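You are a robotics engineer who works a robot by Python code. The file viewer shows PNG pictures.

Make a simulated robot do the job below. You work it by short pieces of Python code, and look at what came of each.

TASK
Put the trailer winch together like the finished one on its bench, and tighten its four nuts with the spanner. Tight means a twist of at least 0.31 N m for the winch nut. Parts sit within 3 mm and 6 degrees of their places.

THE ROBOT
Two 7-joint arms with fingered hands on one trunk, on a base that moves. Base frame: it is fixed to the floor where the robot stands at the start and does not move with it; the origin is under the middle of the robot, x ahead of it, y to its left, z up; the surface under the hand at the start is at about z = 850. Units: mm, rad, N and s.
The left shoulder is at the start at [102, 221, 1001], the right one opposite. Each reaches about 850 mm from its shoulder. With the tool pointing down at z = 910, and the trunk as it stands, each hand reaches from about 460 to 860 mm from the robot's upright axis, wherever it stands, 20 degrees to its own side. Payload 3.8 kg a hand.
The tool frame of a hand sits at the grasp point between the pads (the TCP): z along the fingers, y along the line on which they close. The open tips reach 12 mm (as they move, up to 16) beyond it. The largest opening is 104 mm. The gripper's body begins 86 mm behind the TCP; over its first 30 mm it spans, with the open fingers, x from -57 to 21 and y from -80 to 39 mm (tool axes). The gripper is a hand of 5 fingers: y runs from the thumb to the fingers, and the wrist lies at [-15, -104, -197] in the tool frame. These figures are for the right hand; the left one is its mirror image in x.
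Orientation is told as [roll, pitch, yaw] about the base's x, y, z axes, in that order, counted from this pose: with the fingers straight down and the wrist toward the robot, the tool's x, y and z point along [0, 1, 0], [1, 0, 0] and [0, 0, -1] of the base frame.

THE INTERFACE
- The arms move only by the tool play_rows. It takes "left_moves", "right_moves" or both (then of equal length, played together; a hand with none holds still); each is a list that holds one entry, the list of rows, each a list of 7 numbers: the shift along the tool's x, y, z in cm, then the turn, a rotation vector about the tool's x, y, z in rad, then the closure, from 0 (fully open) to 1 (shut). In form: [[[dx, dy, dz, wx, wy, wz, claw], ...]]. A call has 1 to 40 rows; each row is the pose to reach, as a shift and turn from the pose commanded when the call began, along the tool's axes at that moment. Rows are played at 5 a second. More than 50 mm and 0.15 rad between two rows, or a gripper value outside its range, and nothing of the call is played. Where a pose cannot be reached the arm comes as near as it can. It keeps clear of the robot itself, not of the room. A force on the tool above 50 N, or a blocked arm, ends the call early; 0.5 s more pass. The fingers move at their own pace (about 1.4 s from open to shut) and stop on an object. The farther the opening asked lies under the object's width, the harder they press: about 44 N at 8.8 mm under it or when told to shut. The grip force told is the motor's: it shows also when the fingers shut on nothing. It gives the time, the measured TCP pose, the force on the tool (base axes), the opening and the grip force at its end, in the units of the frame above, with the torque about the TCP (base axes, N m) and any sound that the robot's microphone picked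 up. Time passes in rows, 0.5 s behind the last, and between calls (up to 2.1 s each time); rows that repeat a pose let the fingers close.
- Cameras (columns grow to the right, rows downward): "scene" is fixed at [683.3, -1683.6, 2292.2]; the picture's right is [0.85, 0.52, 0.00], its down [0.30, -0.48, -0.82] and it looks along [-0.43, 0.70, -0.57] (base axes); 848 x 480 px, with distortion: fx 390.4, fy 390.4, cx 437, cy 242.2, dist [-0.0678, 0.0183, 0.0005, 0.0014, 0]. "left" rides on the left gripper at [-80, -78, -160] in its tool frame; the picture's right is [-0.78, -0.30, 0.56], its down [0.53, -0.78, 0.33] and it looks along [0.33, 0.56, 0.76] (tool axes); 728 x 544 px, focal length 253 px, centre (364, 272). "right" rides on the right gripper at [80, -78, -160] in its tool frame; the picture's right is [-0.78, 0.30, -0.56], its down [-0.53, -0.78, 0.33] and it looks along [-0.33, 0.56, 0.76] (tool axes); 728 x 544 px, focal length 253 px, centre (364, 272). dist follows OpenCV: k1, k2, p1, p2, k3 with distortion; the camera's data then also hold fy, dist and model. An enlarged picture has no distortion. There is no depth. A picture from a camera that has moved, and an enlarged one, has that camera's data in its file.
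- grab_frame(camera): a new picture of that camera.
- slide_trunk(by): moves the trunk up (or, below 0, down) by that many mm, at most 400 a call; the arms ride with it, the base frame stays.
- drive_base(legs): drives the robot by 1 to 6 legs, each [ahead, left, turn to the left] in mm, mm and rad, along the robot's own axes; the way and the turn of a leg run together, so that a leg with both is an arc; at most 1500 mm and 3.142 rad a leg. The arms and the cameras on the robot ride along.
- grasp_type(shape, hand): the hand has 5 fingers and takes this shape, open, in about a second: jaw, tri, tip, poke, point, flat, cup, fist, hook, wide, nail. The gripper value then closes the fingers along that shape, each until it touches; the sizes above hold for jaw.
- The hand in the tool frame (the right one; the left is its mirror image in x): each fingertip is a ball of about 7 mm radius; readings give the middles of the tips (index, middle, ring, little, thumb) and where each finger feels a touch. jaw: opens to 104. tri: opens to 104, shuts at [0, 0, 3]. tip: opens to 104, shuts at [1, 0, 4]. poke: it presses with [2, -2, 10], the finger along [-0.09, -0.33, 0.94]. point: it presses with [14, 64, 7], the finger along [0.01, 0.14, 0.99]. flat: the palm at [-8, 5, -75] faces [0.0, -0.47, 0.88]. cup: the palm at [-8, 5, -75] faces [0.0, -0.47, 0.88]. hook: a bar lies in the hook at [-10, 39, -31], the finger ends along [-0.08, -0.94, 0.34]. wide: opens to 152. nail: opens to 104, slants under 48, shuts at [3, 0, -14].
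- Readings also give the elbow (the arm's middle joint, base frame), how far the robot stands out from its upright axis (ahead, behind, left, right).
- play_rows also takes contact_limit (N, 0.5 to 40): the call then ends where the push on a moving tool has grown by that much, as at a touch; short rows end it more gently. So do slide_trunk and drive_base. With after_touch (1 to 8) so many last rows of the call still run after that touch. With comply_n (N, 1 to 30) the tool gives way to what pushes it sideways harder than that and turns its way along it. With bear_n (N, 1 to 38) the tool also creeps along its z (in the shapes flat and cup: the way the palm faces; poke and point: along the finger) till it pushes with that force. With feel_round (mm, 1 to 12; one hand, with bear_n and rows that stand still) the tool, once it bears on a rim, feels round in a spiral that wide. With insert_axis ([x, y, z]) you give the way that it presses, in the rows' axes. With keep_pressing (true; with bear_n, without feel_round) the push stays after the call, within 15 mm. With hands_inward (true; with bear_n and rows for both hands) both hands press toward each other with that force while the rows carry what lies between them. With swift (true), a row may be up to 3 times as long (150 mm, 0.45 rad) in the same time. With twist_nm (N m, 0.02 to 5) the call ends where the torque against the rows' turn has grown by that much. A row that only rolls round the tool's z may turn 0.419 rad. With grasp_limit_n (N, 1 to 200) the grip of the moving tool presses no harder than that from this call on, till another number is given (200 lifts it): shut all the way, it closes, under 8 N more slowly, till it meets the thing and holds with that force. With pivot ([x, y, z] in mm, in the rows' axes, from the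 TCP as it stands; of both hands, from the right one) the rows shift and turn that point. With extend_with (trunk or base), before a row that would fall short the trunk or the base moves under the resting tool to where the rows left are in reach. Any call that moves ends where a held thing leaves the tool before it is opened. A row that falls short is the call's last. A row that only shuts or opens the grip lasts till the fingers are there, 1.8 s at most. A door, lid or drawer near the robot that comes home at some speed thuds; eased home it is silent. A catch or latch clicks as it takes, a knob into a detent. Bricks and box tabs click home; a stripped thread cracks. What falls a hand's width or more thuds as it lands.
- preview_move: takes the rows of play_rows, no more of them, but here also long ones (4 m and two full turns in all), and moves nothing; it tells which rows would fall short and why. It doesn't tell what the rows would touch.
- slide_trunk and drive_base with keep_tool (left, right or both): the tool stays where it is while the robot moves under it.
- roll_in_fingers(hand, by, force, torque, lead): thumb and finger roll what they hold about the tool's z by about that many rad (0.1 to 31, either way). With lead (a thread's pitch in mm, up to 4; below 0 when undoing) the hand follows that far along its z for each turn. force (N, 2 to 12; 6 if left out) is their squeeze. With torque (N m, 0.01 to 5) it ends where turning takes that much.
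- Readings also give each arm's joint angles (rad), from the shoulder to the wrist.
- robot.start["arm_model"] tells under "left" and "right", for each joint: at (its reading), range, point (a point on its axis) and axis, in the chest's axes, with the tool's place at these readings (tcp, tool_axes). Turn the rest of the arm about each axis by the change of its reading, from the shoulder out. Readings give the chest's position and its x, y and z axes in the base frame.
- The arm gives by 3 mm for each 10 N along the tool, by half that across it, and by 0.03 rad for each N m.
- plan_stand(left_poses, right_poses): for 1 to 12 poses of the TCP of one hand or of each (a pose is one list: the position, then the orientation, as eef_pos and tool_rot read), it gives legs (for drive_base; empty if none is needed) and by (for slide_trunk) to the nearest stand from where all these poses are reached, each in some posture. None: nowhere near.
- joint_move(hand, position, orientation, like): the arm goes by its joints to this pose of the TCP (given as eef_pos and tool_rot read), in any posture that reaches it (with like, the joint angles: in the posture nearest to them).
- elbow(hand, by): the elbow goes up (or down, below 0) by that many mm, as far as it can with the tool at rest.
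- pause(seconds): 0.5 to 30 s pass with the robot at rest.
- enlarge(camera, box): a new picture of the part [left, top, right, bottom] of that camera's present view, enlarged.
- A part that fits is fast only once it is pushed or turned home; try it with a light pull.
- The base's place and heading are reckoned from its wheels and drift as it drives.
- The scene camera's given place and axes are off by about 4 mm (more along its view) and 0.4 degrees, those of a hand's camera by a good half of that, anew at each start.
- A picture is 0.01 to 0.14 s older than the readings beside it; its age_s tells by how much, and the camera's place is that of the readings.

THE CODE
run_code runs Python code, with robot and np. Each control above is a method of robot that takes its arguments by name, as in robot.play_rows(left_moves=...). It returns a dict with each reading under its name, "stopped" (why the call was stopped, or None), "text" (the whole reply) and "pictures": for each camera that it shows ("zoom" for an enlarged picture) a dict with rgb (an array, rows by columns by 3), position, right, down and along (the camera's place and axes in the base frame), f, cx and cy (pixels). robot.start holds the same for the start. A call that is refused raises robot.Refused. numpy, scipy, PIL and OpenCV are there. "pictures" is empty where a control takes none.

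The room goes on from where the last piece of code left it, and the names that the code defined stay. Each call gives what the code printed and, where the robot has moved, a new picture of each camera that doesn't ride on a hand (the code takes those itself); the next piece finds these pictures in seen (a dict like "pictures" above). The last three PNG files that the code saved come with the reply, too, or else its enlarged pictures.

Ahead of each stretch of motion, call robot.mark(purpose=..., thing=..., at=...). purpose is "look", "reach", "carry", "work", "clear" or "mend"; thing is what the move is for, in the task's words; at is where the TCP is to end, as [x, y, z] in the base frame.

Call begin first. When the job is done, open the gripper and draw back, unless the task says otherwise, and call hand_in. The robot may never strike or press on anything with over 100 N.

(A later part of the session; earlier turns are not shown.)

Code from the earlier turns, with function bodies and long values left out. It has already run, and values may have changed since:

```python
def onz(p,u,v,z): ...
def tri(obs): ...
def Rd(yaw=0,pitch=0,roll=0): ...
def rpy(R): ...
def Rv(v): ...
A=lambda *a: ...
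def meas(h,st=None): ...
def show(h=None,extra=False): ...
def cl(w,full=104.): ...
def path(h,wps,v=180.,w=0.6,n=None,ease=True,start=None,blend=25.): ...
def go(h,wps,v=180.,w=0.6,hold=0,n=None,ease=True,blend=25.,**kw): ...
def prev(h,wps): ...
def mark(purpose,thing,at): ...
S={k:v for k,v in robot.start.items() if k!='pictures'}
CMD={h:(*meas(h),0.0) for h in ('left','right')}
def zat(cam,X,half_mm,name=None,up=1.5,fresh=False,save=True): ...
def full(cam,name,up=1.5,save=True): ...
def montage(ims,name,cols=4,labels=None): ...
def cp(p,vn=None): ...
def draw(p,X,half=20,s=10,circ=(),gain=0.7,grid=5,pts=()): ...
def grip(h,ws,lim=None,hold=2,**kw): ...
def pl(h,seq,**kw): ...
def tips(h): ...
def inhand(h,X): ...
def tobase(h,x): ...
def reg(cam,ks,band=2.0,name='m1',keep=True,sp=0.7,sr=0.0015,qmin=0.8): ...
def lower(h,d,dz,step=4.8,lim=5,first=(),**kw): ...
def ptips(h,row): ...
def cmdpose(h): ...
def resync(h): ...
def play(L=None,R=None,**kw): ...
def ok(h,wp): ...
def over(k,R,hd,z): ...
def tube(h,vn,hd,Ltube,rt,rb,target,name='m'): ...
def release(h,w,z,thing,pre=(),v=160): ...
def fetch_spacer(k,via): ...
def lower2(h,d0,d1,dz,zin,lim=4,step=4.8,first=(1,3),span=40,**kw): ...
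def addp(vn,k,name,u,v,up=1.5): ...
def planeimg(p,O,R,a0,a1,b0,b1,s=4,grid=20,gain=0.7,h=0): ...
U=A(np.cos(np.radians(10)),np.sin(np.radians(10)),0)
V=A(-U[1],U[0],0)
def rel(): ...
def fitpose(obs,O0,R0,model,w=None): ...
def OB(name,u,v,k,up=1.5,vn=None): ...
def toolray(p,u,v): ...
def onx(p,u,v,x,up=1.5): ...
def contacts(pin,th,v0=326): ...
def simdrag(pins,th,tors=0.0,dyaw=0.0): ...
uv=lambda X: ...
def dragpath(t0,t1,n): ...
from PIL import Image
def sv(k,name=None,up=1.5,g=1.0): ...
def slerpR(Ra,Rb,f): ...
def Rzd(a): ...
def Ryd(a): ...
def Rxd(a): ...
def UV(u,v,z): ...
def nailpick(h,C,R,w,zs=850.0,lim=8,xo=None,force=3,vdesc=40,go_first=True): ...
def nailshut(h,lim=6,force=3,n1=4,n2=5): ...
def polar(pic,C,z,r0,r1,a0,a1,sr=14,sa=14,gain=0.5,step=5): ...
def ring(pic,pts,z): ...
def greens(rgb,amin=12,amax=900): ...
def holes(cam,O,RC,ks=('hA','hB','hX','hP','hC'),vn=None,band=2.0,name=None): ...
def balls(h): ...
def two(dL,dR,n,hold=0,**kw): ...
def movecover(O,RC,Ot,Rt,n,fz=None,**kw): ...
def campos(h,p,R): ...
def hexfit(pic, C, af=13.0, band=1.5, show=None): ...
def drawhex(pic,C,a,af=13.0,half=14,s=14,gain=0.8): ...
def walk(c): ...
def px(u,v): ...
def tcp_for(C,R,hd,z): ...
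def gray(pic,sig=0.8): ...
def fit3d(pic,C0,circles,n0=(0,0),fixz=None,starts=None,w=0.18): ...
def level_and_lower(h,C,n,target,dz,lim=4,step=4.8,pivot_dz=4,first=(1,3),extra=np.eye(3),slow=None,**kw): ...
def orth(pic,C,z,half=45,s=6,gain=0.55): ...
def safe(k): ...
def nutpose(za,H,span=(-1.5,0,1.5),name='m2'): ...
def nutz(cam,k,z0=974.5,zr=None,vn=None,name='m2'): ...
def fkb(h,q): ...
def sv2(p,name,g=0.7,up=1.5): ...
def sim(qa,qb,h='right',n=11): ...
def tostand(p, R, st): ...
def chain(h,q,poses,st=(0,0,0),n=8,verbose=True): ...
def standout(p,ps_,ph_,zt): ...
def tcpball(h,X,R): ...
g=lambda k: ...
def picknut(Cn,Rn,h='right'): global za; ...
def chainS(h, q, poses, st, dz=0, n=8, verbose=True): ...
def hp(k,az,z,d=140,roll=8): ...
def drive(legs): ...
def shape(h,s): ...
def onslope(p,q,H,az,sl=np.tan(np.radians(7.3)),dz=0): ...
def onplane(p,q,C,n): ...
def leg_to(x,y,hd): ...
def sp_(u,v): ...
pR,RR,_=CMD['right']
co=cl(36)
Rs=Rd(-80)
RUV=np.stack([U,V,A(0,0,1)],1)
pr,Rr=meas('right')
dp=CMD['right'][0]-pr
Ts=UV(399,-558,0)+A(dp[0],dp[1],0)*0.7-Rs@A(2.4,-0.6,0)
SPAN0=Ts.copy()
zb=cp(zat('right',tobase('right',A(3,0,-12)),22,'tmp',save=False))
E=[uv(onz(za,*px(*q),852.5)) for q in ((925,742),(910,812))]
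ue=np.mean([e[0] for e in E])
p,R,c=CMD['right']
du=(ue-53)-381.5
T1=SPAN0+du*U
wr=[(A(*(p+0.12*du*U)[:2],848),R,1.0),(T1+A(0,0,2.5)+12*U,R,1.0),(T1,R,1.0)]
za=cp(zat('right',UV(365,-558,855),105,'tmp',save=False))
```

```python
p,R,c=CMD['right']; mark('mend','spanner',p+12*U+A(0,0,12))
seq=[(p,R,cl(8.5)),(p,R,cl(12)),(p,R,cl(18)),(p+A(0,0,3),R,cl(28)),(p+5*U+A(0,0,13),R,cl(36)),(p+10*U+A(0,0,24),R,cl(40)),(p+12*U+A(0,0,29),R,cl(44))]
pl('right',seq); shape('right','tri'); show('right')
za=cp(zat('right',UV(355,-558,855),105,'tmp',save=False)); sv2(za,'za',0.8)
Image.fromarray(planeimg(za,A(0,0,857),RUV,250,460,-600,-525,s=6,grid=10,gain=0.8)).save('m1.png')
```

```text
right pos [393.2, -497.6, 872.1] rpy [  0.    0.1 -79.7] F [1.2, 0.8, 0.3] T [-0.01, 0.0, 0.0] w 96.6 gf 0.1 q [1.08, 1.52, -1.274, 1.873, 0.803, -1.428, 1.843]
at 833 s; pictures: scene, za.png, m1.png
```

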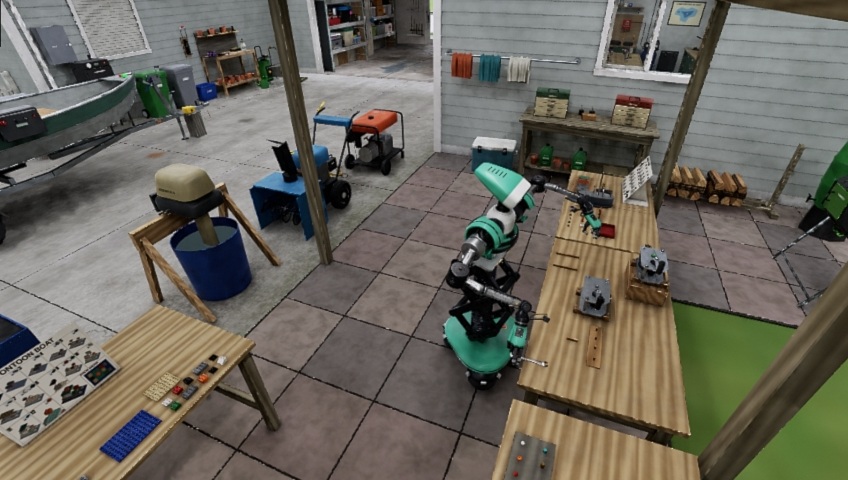

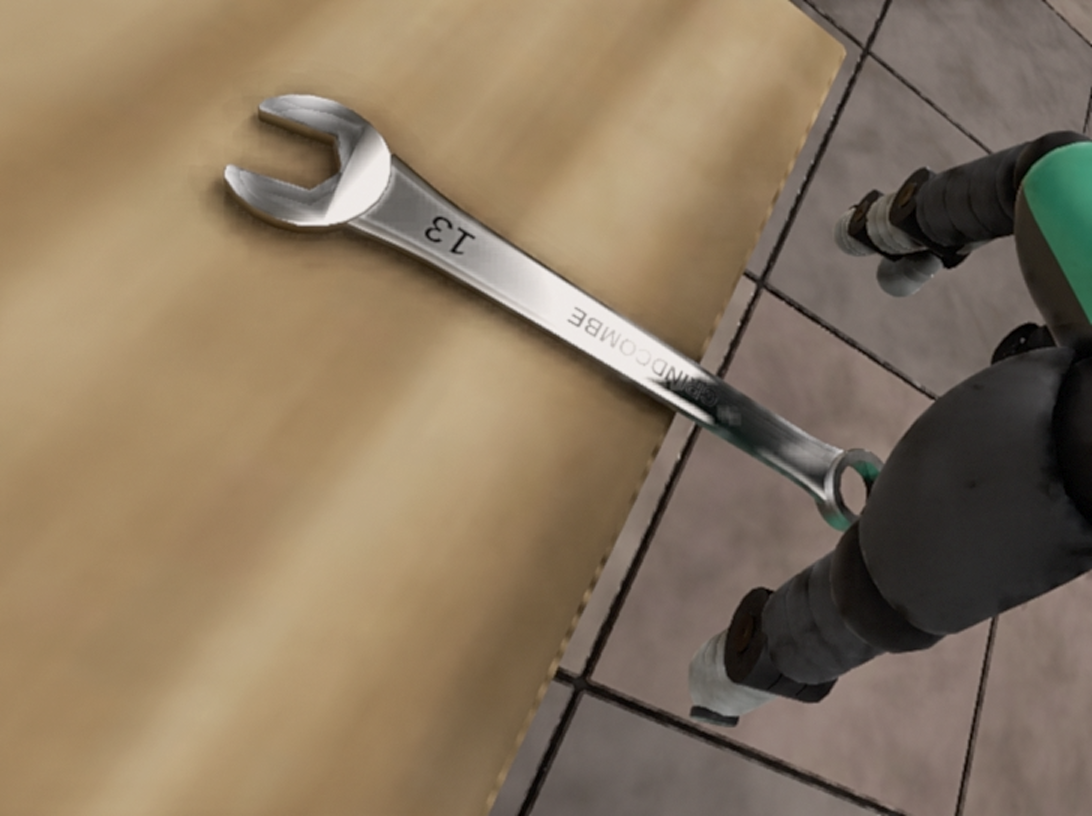

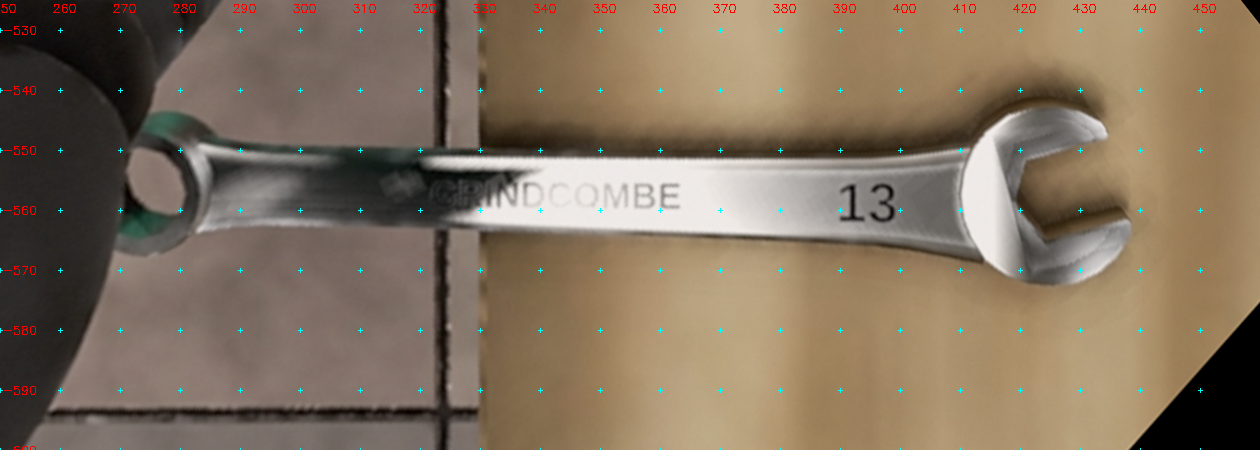

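```python
pr,Rr=meas('right'); dp=CMD['right'][0]-pr
Rs=Rd(-81.2); Ts=UV(303.5,-556.4,0)+A(dp[0],dp[1],0)*0.7-Rs@A(0,-0.6,0); Ts[2]=855.0
p0,R0,_=CMD['right']
seq=[(p0+(Ts-p0)*f,slerpR(R0,Rs,f),cl(w)) for f,w in ((.1,80),(.35,62),(.65,46),(.9,34),(1,26),(1,24))]
mark('reach','spanner',Ts); pl('right',seq); show('right'); tips('right')
pr,Rr=meas('right'); print([ (round(uv(pr+Rr@np.array(t))[0],1),round((pr+Rr@np.array(t))[2],1)) for t in S['right_fingertips']])
pl('right',[(Ts,Rs,1.0)]*8,grasp_limit_n=20); show('right'); tips('right')
zb=cp(zat('right',tobase('right',A(10,0,2)),30,'tmp',save=False)); sv2(zb,'zb',0.7)
```

```text
right pos [396.1, -495.8, 854.5] rpy [  0.1  -0.2 -80.9] F [-0.4, -0.4, -0.2] T [0.01, 0.01, -0.02] w 22.5 gf 0.0 q [1.059, 1.485, -1.286, 1.847, 0.782, -1.421, 1.883]
   | right joints allow a turn about the tool's z of: [1.571, -1.222]
right tips [[9.0, 19.7, 3.8], [-9.4, 19.3, 3.5], [-24.1, -6.3, -54.9], [-36.4, -7.7, -62.2], [-0.4, -20.2, 3.0]]
[(np.float64(312.7), np.float64(850.8)), (np.float64(294.3), np.float64(851.0)), (np.float64(279.9), np.float64(909.4)), (np.float64(267.7), np.float64(916.6)), (np.float64(303.9), np.float64(851.4))]
right pos [396.1, -495.8, 854.4] rpy [  0.1  -0.2 -80.9] F [0.4, 0.7, 0.3] T [0.0, 0.02, 0.04] w 5.5 gf 20.3 q [1.058, 1.485, -1.286, 1.847, 0.782, -1.421, 1.883]
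   | left_mean force: [-0.04, 0.01, 0.03]
   | right_mean force: [0.05, -0.12, 0.23]
   | right_touch: [[9.2, 5.1, 4.1], [-11.1, 5.9, 4.7], -, -, [-1.3, -6.9, 2.7]]
   | right joints allow a turn about the tool's z of: [1.571, -1.222]
right tips [[8.9, 9.7, 3.8], [-9.7, 10.1, 4.3], [-24.7, -5.5, -64.4], [-37.8, -4.3, -70.4], [-0.7, -12.5, 2.5]]
at 838 s; pictures: scene, zb.png
```

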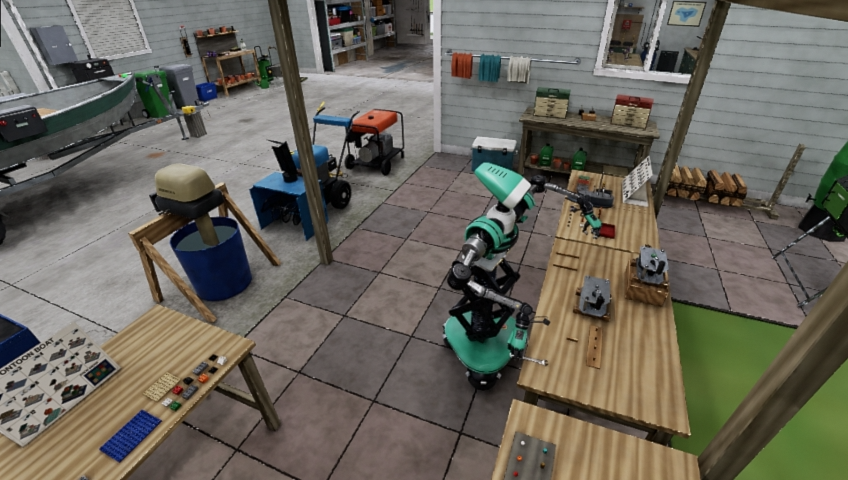

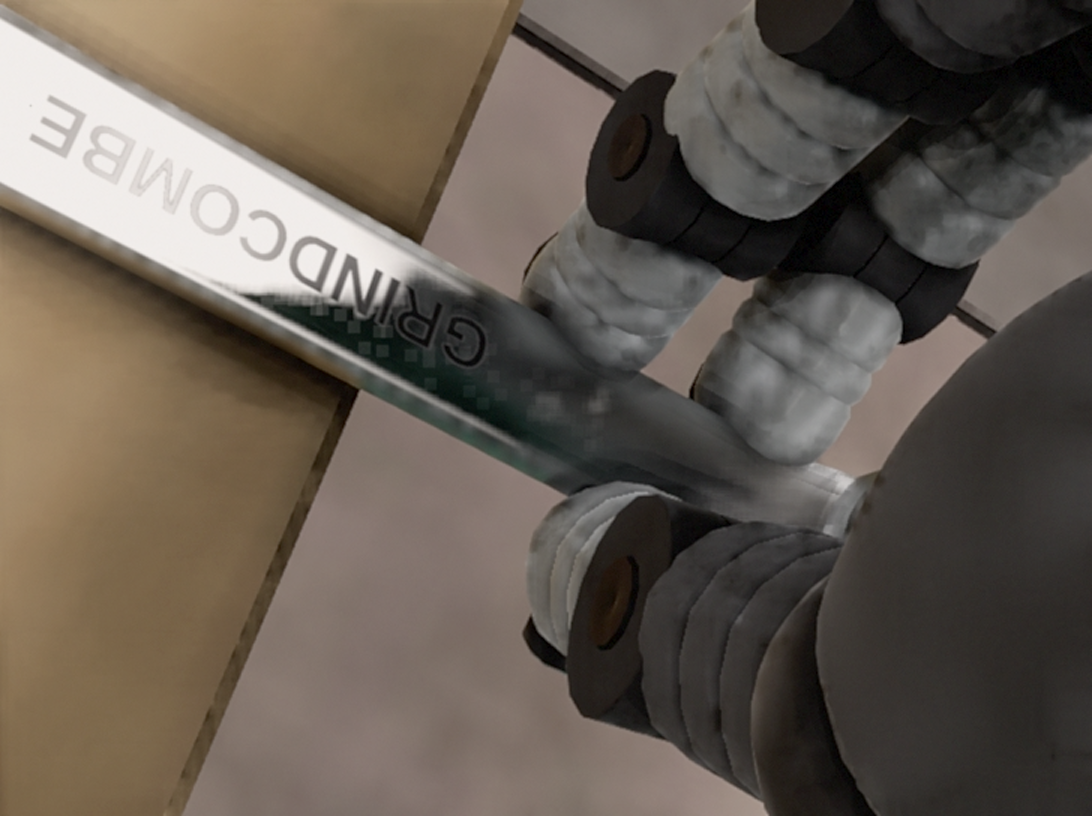

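```python
zj0=cp(zat('right',UV(424,-557,857),24,'tmp',save=False)); sv2(zj0,'zj',0.8); PJ0=meas('right')
Image.fromarray(planeimg(zj0,A(0,0,858),RUV,400,446,-578,-538,s=20,grid=5,gain=0.8)).save('m1.png')
```

```text
at 838 s; pictures: zj.png, m1.png
```

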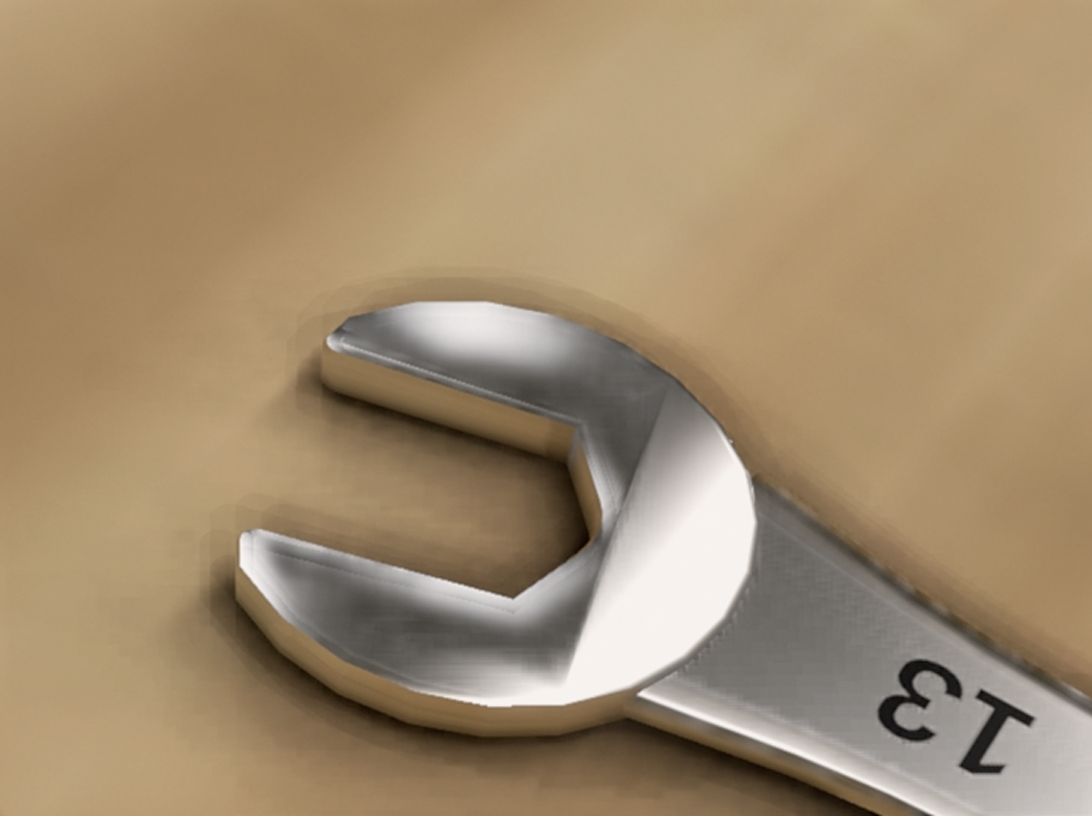

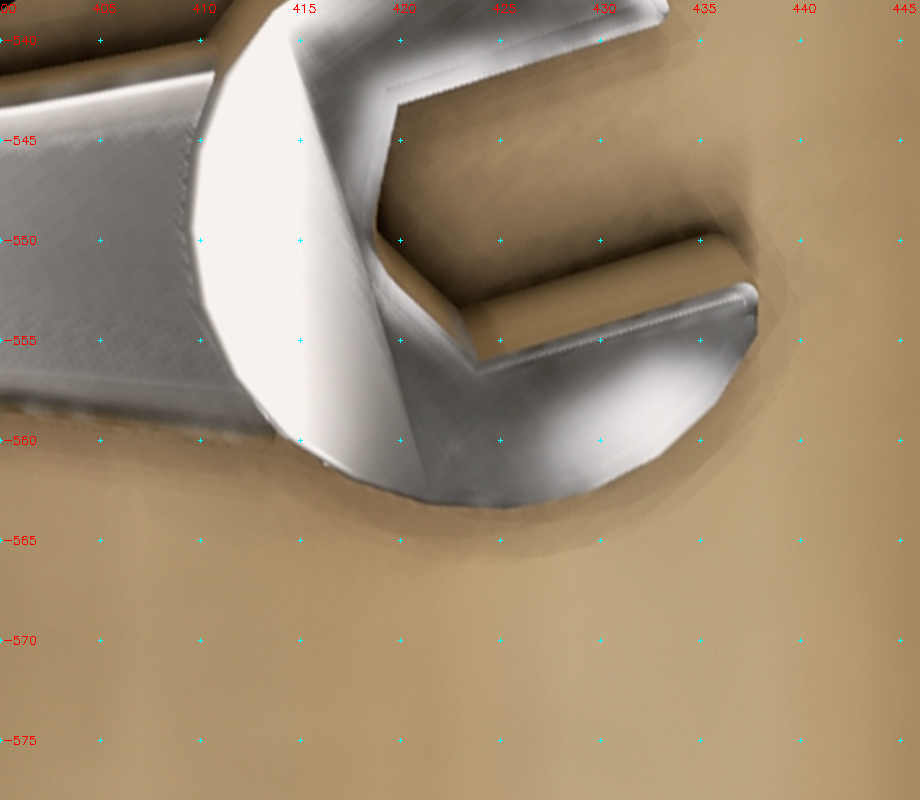

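```python
JP={k:onz(zj0,*px(*q),858) for k,q in dict(tL=(258,530),cL=(513,599),cR=(577,427),tR=(330,347),sL=(640,692)).items()}
ex=(JP['tL']-JP['cL'])+(JP['tR']-JP['cR']); ex/=np.linalg.norm(ex); ey=np.cross(A(0,0,1),ex)
JO=(JP['cL']+JP['cR'])/2+3.9*ex; JR=np.stack([ex,ey,A(0,0,1)],1)
JM={k:JR.T@(v-JO) for k,v in JP.items()}; print({k:v.round(2) for k,v in JM.items()}); print('jaw az',np.degrees(np.arctan2(ex[1],ex[0])),'in hand',inhand('right',JO).round(2))
p,R,c=CMD['right']; mark('carry','spanner',p+35*U+A(0,0,28))
pl('right',[(p+du_*U+A(0,0,k),R,1.0) for du_,k in ((0,2),(2,7),(8,14),(18,21),(29,26),(35,28))]); show('right'); tips('right')
za=cp(zat('right',tobase('right',A(123,-6,2)),32,'tmp',save=False)); sv2(za,'za',0.8); zs=zat('scene',tobase('right',A(60,0,2)),60,'zs')
```

```text
{'tL': array([9.78, 6.92, 0.  ]), 'cL': array([-3.93,  6.77,  0.  ]), 'cR': array([-3.87, -6.77,  0.  ]), 'tR': array([10.19, -6.92,  0.  ]), 'sL': array([-12.35,  10.78,   0.  ])}
jaw az 26.973737832254294 in hand [121.45 -10.41  -3.51]
right pos [431.1, -489.9, 883.8] rpy [ -0.1  -0.1 -81. ] F [-0.5, 1.2, -0.3] T [0.01, 0.05, -0.01] w 5.6 gf 20.4 q [1.117, 1.389, -1.225, 1.761, 0.796, -1.515, 1.805]
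   | right_touch: [[7.4, 6.2, 4.8], [-10.8, 5.3, 3.3], -, -, [0.1, -7.2, 3.4]]
   | right joints allow a turn about the tool's z of: [1.745, -3.491]
right tips [[8.0, 9.9, 4.5], [-9.6, 9.8, 3.6], [-24.8, -4.1, -66.0], [-36.1, -4.5, -71.4], [-0.4, -12.4, 2.8]]
at 839 s; pictures: scene, za.png, zs.png
```

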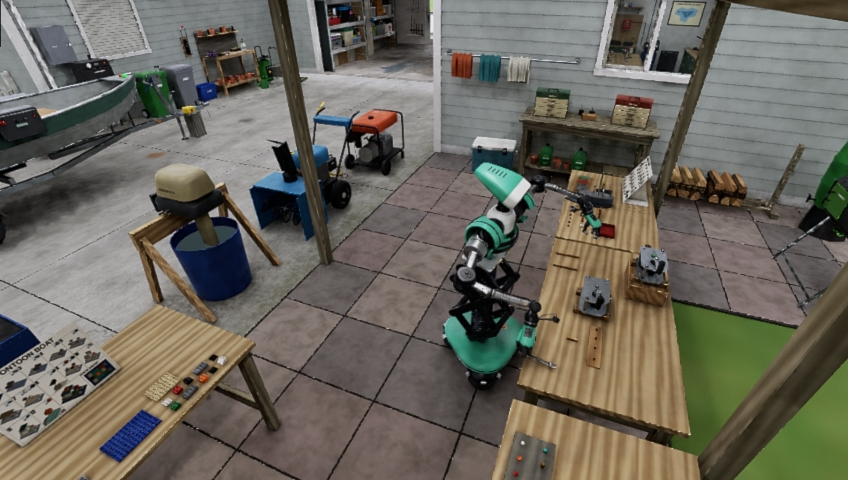

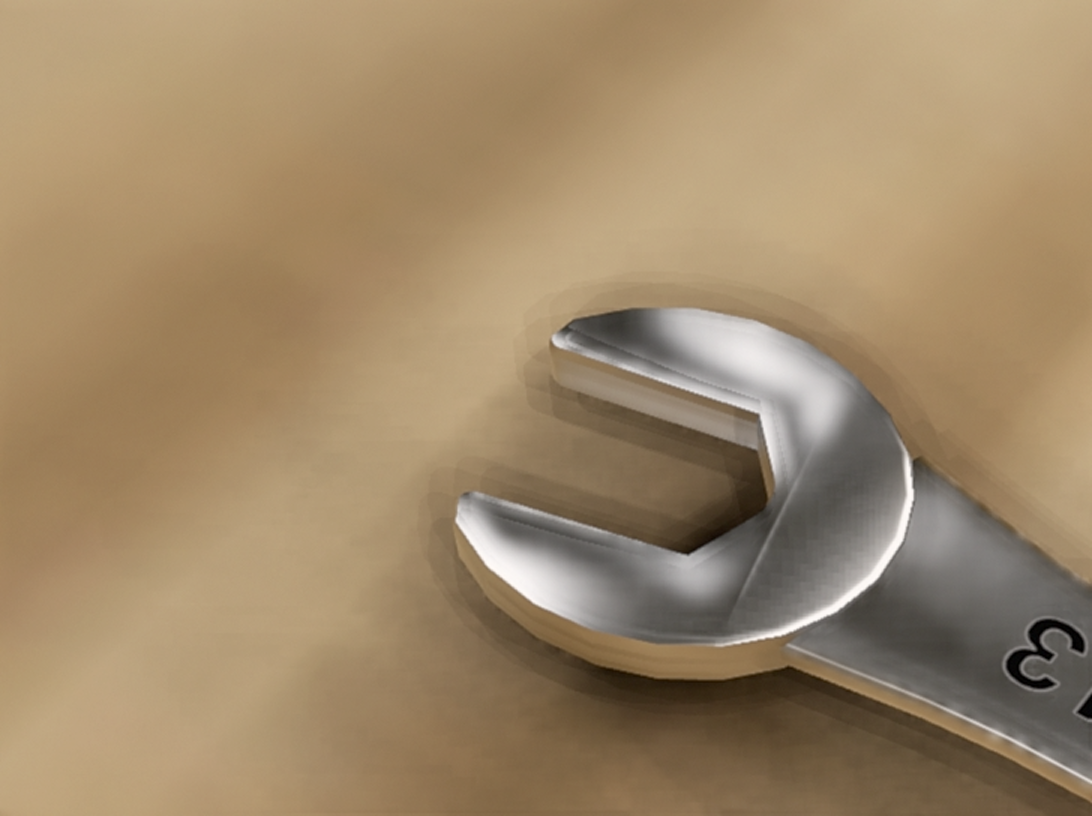

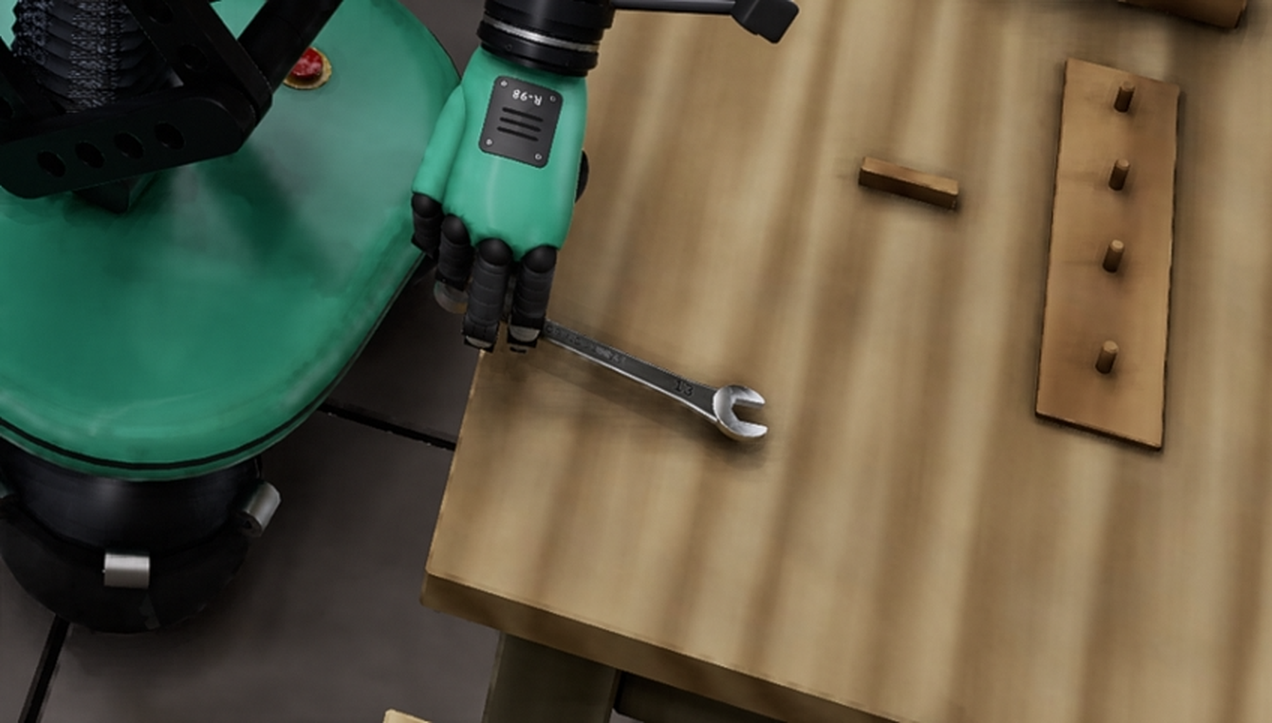

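```python
import inspect
print(show('right'))
pR,RR=meas('right'); print(pR,np.degrees(rpy(RR)))
J0=tobase('right',(121.5,-10.4,-3.5)); print(J0,uv(J0))
fr=full('right','fr')
za=zat('right',J0-A(0,0,15),45,'za')
zs=zat('scene',(J0+pR)/2-A(0,0,15),130,'zs')
print(JM)
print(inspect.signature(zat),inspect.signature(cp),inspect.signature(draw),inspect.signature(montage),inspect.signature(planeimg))
```

```text
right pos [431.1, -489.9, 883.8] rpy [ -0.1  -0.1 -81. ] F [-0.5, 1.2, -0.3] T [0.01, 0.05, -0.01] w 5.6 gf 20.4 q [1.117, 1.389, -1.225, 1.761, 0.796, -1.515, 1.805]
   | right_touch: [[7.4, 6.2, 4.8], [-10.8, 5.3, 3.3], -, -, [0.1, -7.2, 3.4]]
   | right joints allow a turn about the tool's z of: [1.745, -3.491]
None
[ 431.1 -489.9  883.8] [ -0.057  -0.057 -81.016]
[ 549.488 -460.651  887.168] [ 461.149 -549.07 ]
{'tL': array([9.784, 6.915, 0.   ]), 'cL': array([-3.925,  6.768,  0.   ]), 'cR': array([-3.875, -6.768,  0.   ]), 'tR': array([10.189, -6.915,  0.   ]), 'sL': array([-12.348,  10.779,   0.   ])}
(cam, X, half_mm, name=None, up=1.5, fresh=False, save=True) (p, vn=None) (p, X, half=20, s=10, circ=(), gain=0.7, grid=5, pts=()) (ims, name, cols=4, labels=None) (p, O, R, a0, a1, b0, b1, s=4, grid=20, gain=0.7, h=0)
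at 839 s; pictures: fr.png, za.png, zs.png
```

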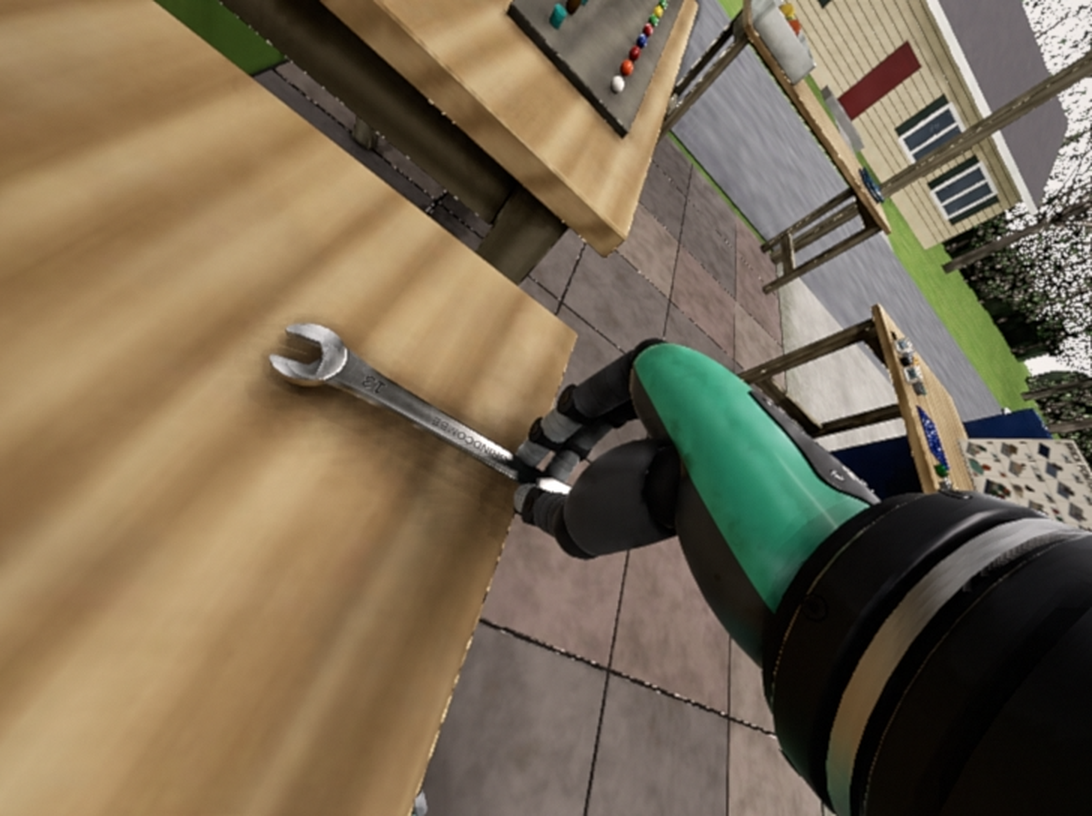

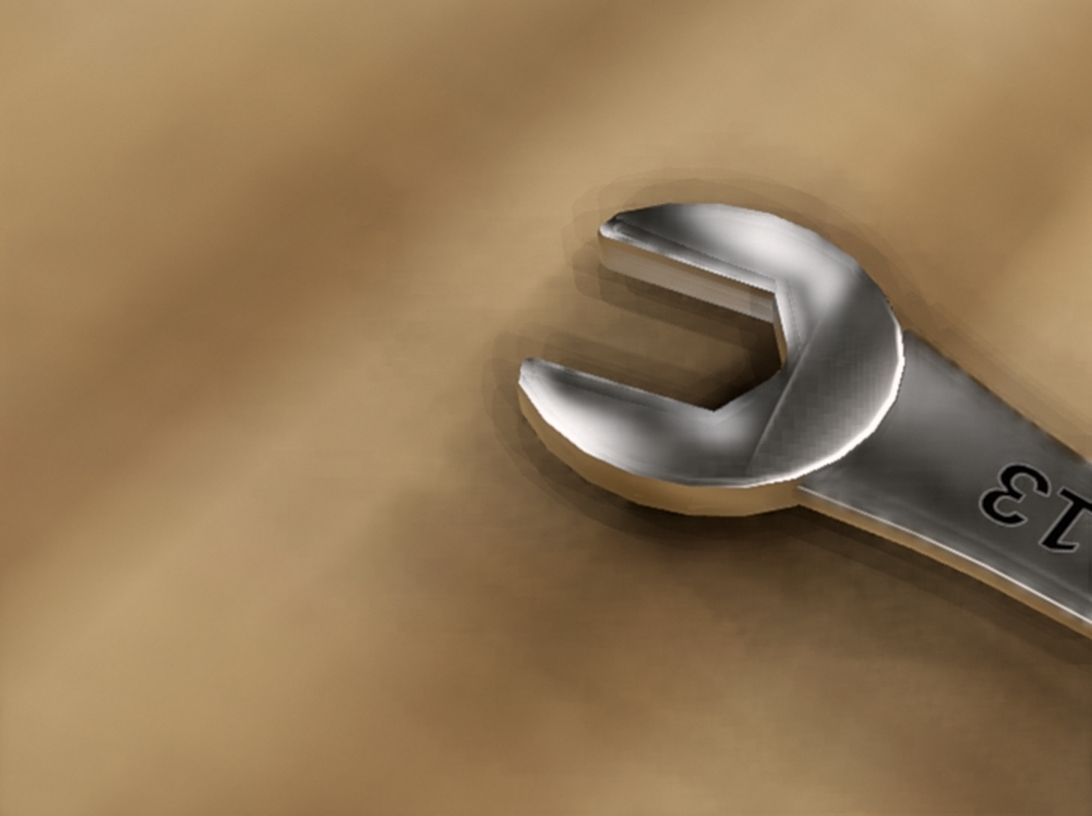

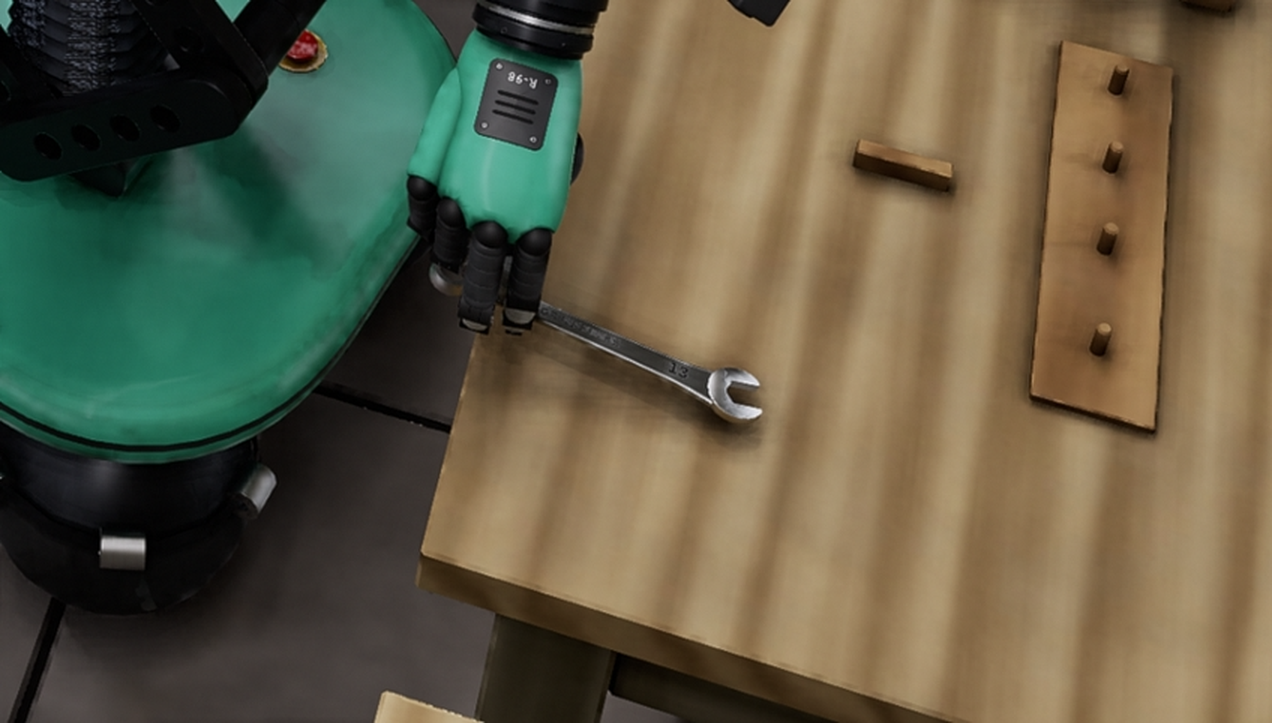

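```python
X,res=tri([(za,*px(745,350)),(zs,*px(728,392))]); print(X,res,uv(X))
zs2=zat('scene',X,50,'zs2')
```

```text
[ 545.345 -473.393  870.02 ] [1.02 1.02] [ 454.856 -560.899]
at 839 s; pictures: zs2.png
```

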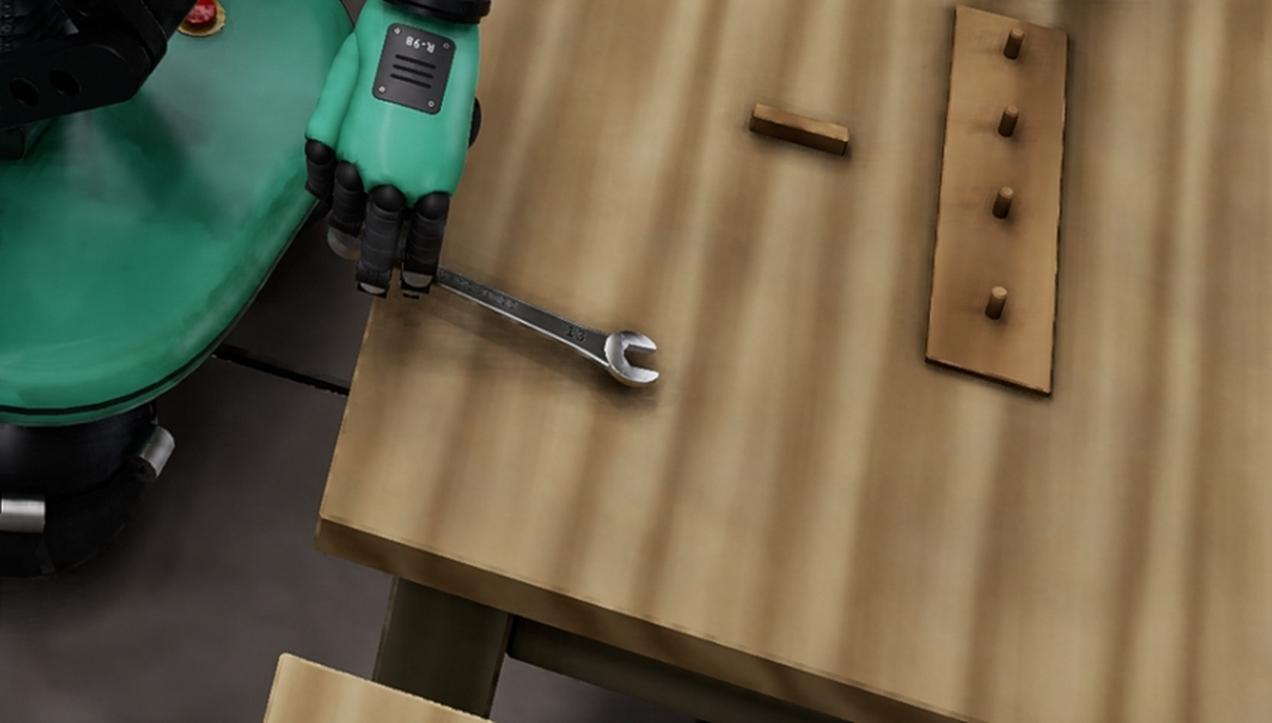

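```python
obs=[(za,*px(524,360),'tL'),(za,*px(715,410),'cL'),(za,*px(776,292),'cR'),(za,*px(603,232),'tR'),(za,*px(802,486),'sL'),
     (zs2,*px(656,348),'tL'),(zs2,*px(659,373),'tR'),(zs2,*px(629,345),'cL'),(zs2,*px(631,368),'cR')]
O1,R1=fitpose(obs,X,Rzd(25),JM)
print(O1,uv(O1),R1.round(3),np.degrees(np.arctan2(R1[1,0],R1[0,0])),np.degrees(np.arcsin(R1[2,0])),np.degrees(np.arcsin(R1[2,1])))
print('inhand',inhand('right',O1))
print(robot.pause(seconds=0.5)['text'] if False else '')
```

```text
fit res [0.38 0.31 0.06 0.45 0.16 0.37 0.2  0.23 0.25]
[ 549.751 -471.49   869.858] [ 459.526 -559.791] [[ 0.921 -0.365  0.137]
 [ 0.372  0.928 -0.028]
 [-0.116  0.077  0.99 ]] 21.983652572511318 -6.687054377161466 4.4061539309484905
inhand [120.084   0.33   13.822]
at 839 s; pictures: none, as the robot has not moved
```

```python
def Ry_(a): return Rv(A(0,np.radians(a),0))
SJ=A(120.1,0.3,16.4)   # jaw centre top face in tool frame (true)
def rk(u,v,th,lean=4.0,zj=859.5):
    R=Rd(-80+th)@Ry_(lean); z=zj-(R@SJ)[2]
    return (UV(u,v,z),R,1.0)
for w in (rk(385,-102,0),rk(500,-102,0),rk(498,-102,13),rk(484,-112,22),rk(460,-122,28),rk(390,-122,28)):
    print(w[0].round(1),uv(w[0]+w[1]@SJ).round(1))
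wps=[rk(350,-480,0,4,895),rk(372,-300,0,4,895),rk(380,-140,0,4,880),rk(385,-102,0,4,866)]
print(prev('right',wps))
q=np.array(S['right_joints']) if 'right_joints' in S else None
print([k for k in S.keys()])
```

```text
[396.9 -33.6 867.5] [ 506.  -102.3]
[510.1 -13.6 867.5] [ 621.  -102.3]
[508.1 -14.  867.5] [615.9 -75.1]
[496.1 -26.3 867.5] [596.3 -67. ]
[474.2 -40.3 867.5] [566.9 -65.5]
[405.3 -52.4 867.5] [496.9 -65.5]
every row is in reach
right fingertips at the last pose, as now bent (base frame): [[407.0, -42.0, 870.0], [389.0, -45.0, 871.0], [367.0, -35.0, 939.0], [355.0, -36.0, 943.0], [395.0, -22.0, 872.0]]
['stopped', 'text', 'time', 'left_eef_pos', 'left_tool_rot', 'left_wrist_force', 'left_wrist_torque', 'left_gripper_width', 'left_gripper_force', 'left_shape', 'left_fingertips', 'left_joint angles', 'left_elbow', 'right_eef_pos', 'right_tool_rot', 'right_wrist_force', 'right_wrist_torque', 'right_gripper_width', 'right_gripper_force', 'right_shape', 'right_fingertips', 'right_joint angles', 'right_elbow', 'trunk travel left (down, up)', 'robot x, y, heading', 'stands out', 'chest position', 'chest axes', 'arm_model', "left joints allow a turn about the tool's z of", 'left_mean force', 'right_mean force', 'left_touch', 'stopped in row 6 (left hand)', 'stopped in row 20 (left hand)', "right joints allow a turn about the tool's z of", 'right_touch', 'stopped in row 20 (right hand)', 'stopped in row 4 (left hand)', 'stopped in row 9 (left hand)', 'stopped in row 11 (left hand)', 'left hand out of reach, approached as far as the arm can', 'stopped in row 23 (right hand)', 'stopped in row 7 (left hand)', 'stopped in row 8 (left hand)', 'stopped in row 29 (right hand)', 'stopped in row 15 (left hand)', 'stopped in row 10 (left hand)', 'stopped in row 3 (right hand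)', 'fingers rolled', 'strokes', 'stopped in row 13 (left hand)', 'stopped in row 6 (right hand)', 'stopped in row 8 (right hand)', 'heard']
at 839 s; pictures: scene
```

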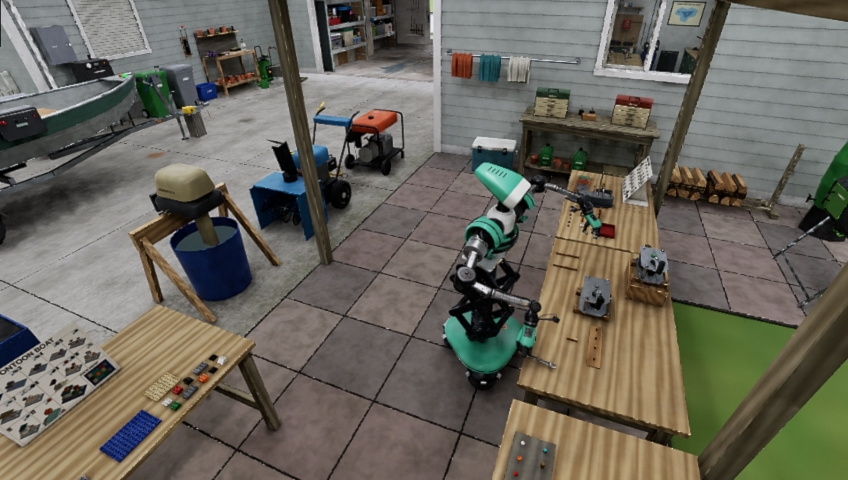

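```python
rake=[rk(500,-102,0),rk(498,-102,13),rk(484,-112,22),rk(460,-122,28),rk(370,-122,28)]
wps=[rk(345,-490,0,3,885),rk(358,-300,0,4,885),rk(366,-150,0,4,875),rk(380,-102,0,4,865)]
print(prev('right',wps+rake).split('\n')[0])
if ok('right',wps):
    mark('carry','spanner to the gap under the base plate',wps[-1][0])
    go('right',wps,v=170); show('right')
    J0=tobase('right',SJ); 
    fr=full('right','fr'); za=zat('right',J0+A(15,0,0),70,'za'); zs=zat('scene',J0,130,'zs')
```

```text
every row is in reach
right pos [390.2, -33.7, 872.1] rpy [  3.8   0.2 -80.8] F [-3.8, -2.9, -0.2] T [-0.01, 0.01, -0.48] w 0.1 gf 20.2 q [1.677, 0.297, -1.887, 1.89, 1.299, -1.899, 2.985]
   | right_touch: [[15.7, 7.4, -14.0], -, -, -, [-1.2, -7.3, -21.6]]
   | right joints allow a turn about the tool's z of: [0.0, -2.269]
at 843 s; pictures: scene, fr.png, za.png, zs.png
```

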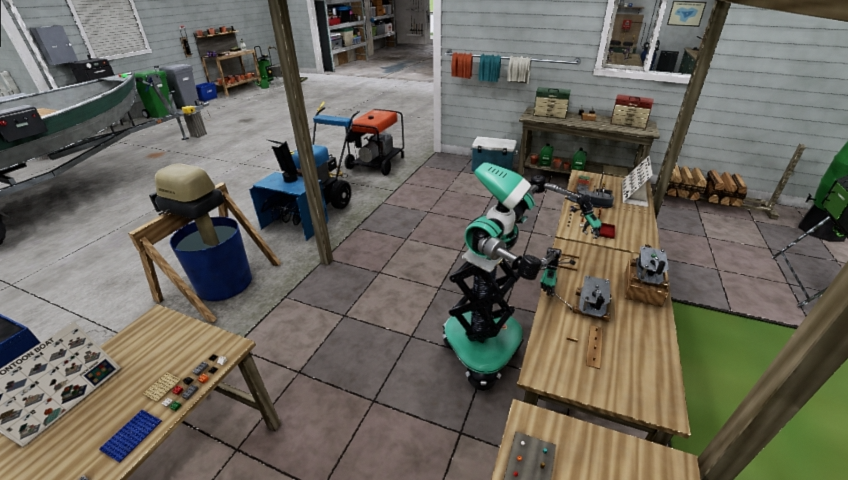

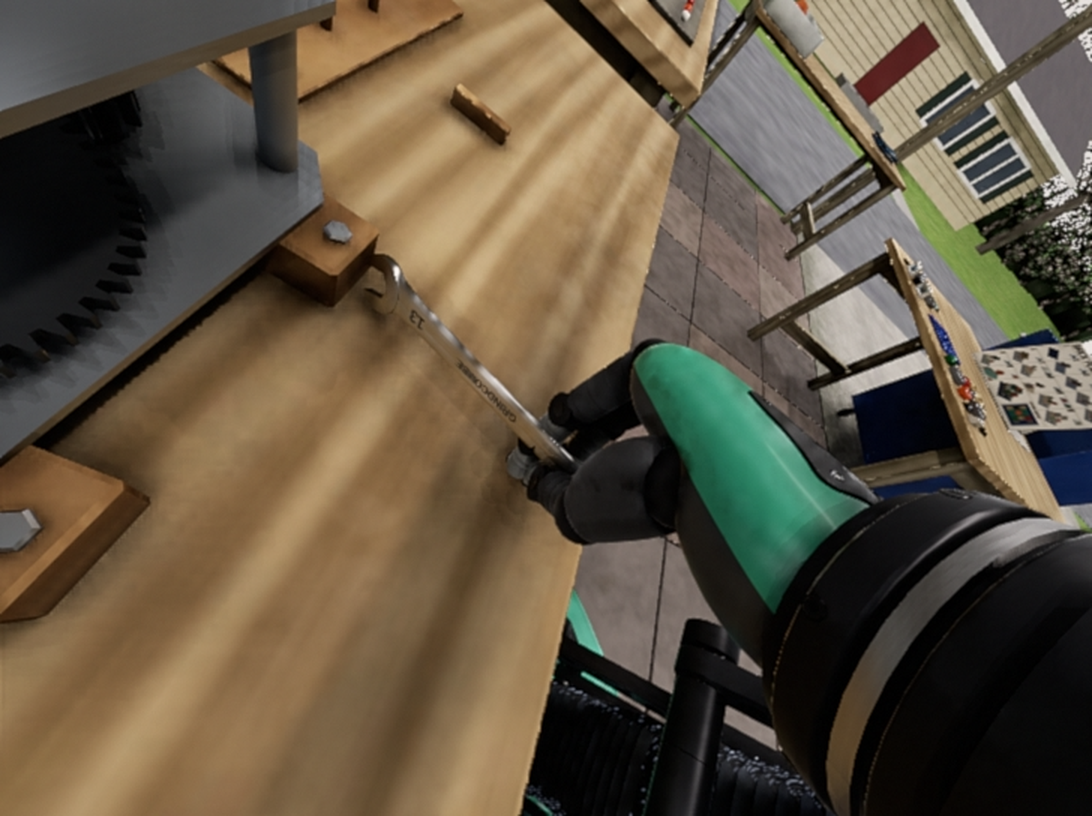

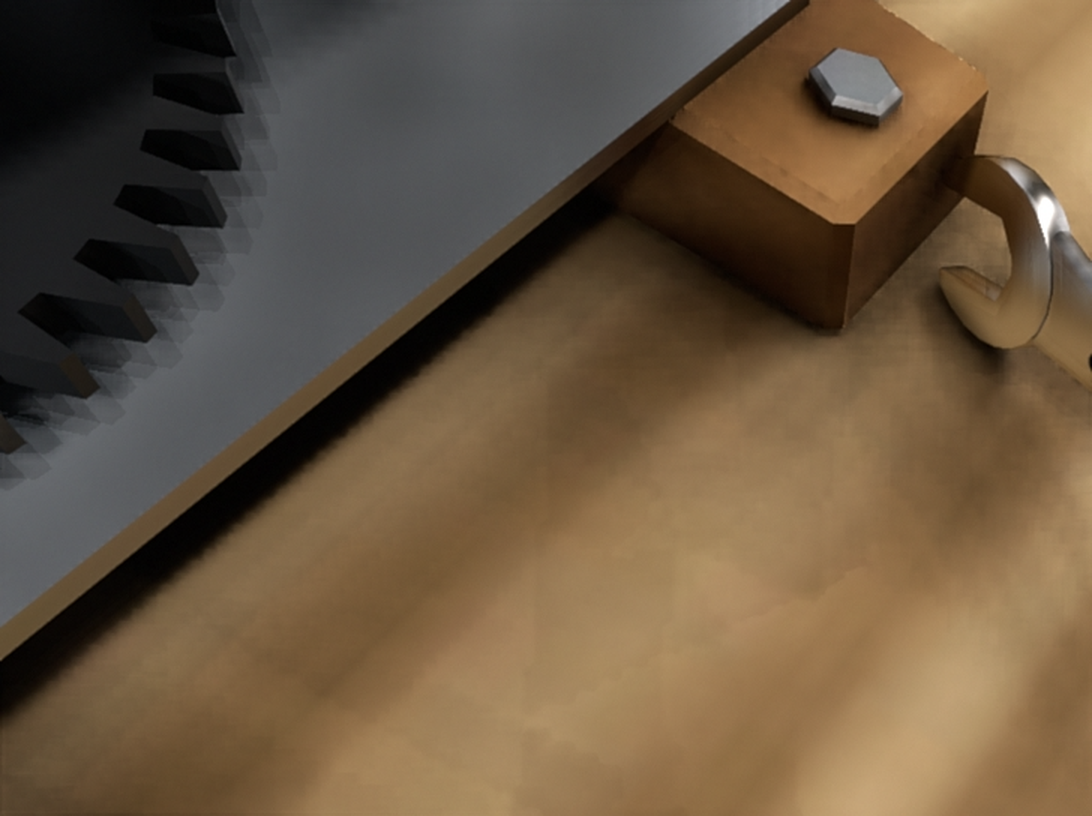

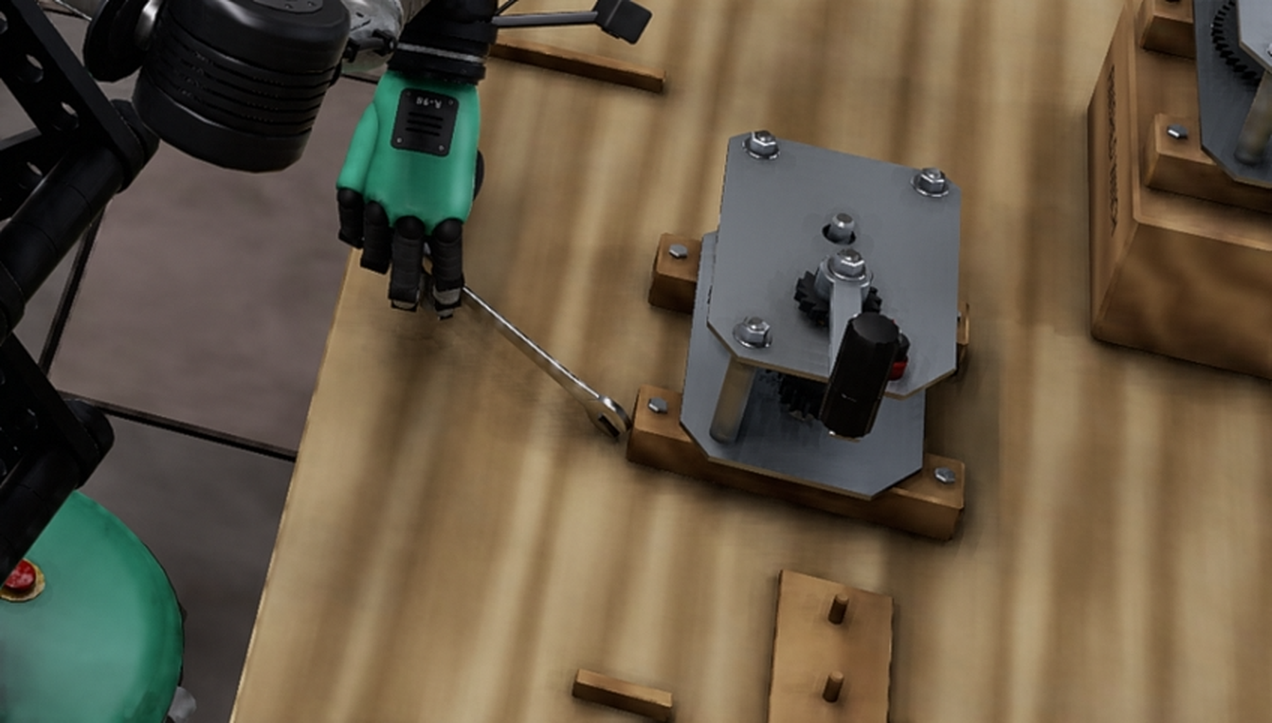

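```python
Xh,res=tri([(fr,*px(385,283)),(zs,*px(610,418))]); print(Xh,uv(Xh),res)
pR,RR=meas('right')
za=zat('right',Xh*0.8+pR*0.2,45,'za'); zb=zat('right',Xh*0.2+pR*0.8,55,'zb'); zs=zat('scene',(Xh+pR)/2,100,'zs',up=1.5)
for q in ((843,328),(618,205)): 
    pass
print(S['right_fingertips'])
```

```text
[512.762 -70.459 869.419] [ 492.737 -158.429] [1.7 1.7]
[[12.1, 2.5, 2.8], [-9.9, -3.2, -1.3], [-24.8, -4.1, -66.0], [-36.1, -4.5, -71.4], [3.1, 1.5, -0.6]]
at 843 s; pictures: za.png, zb.png, zs.png
```

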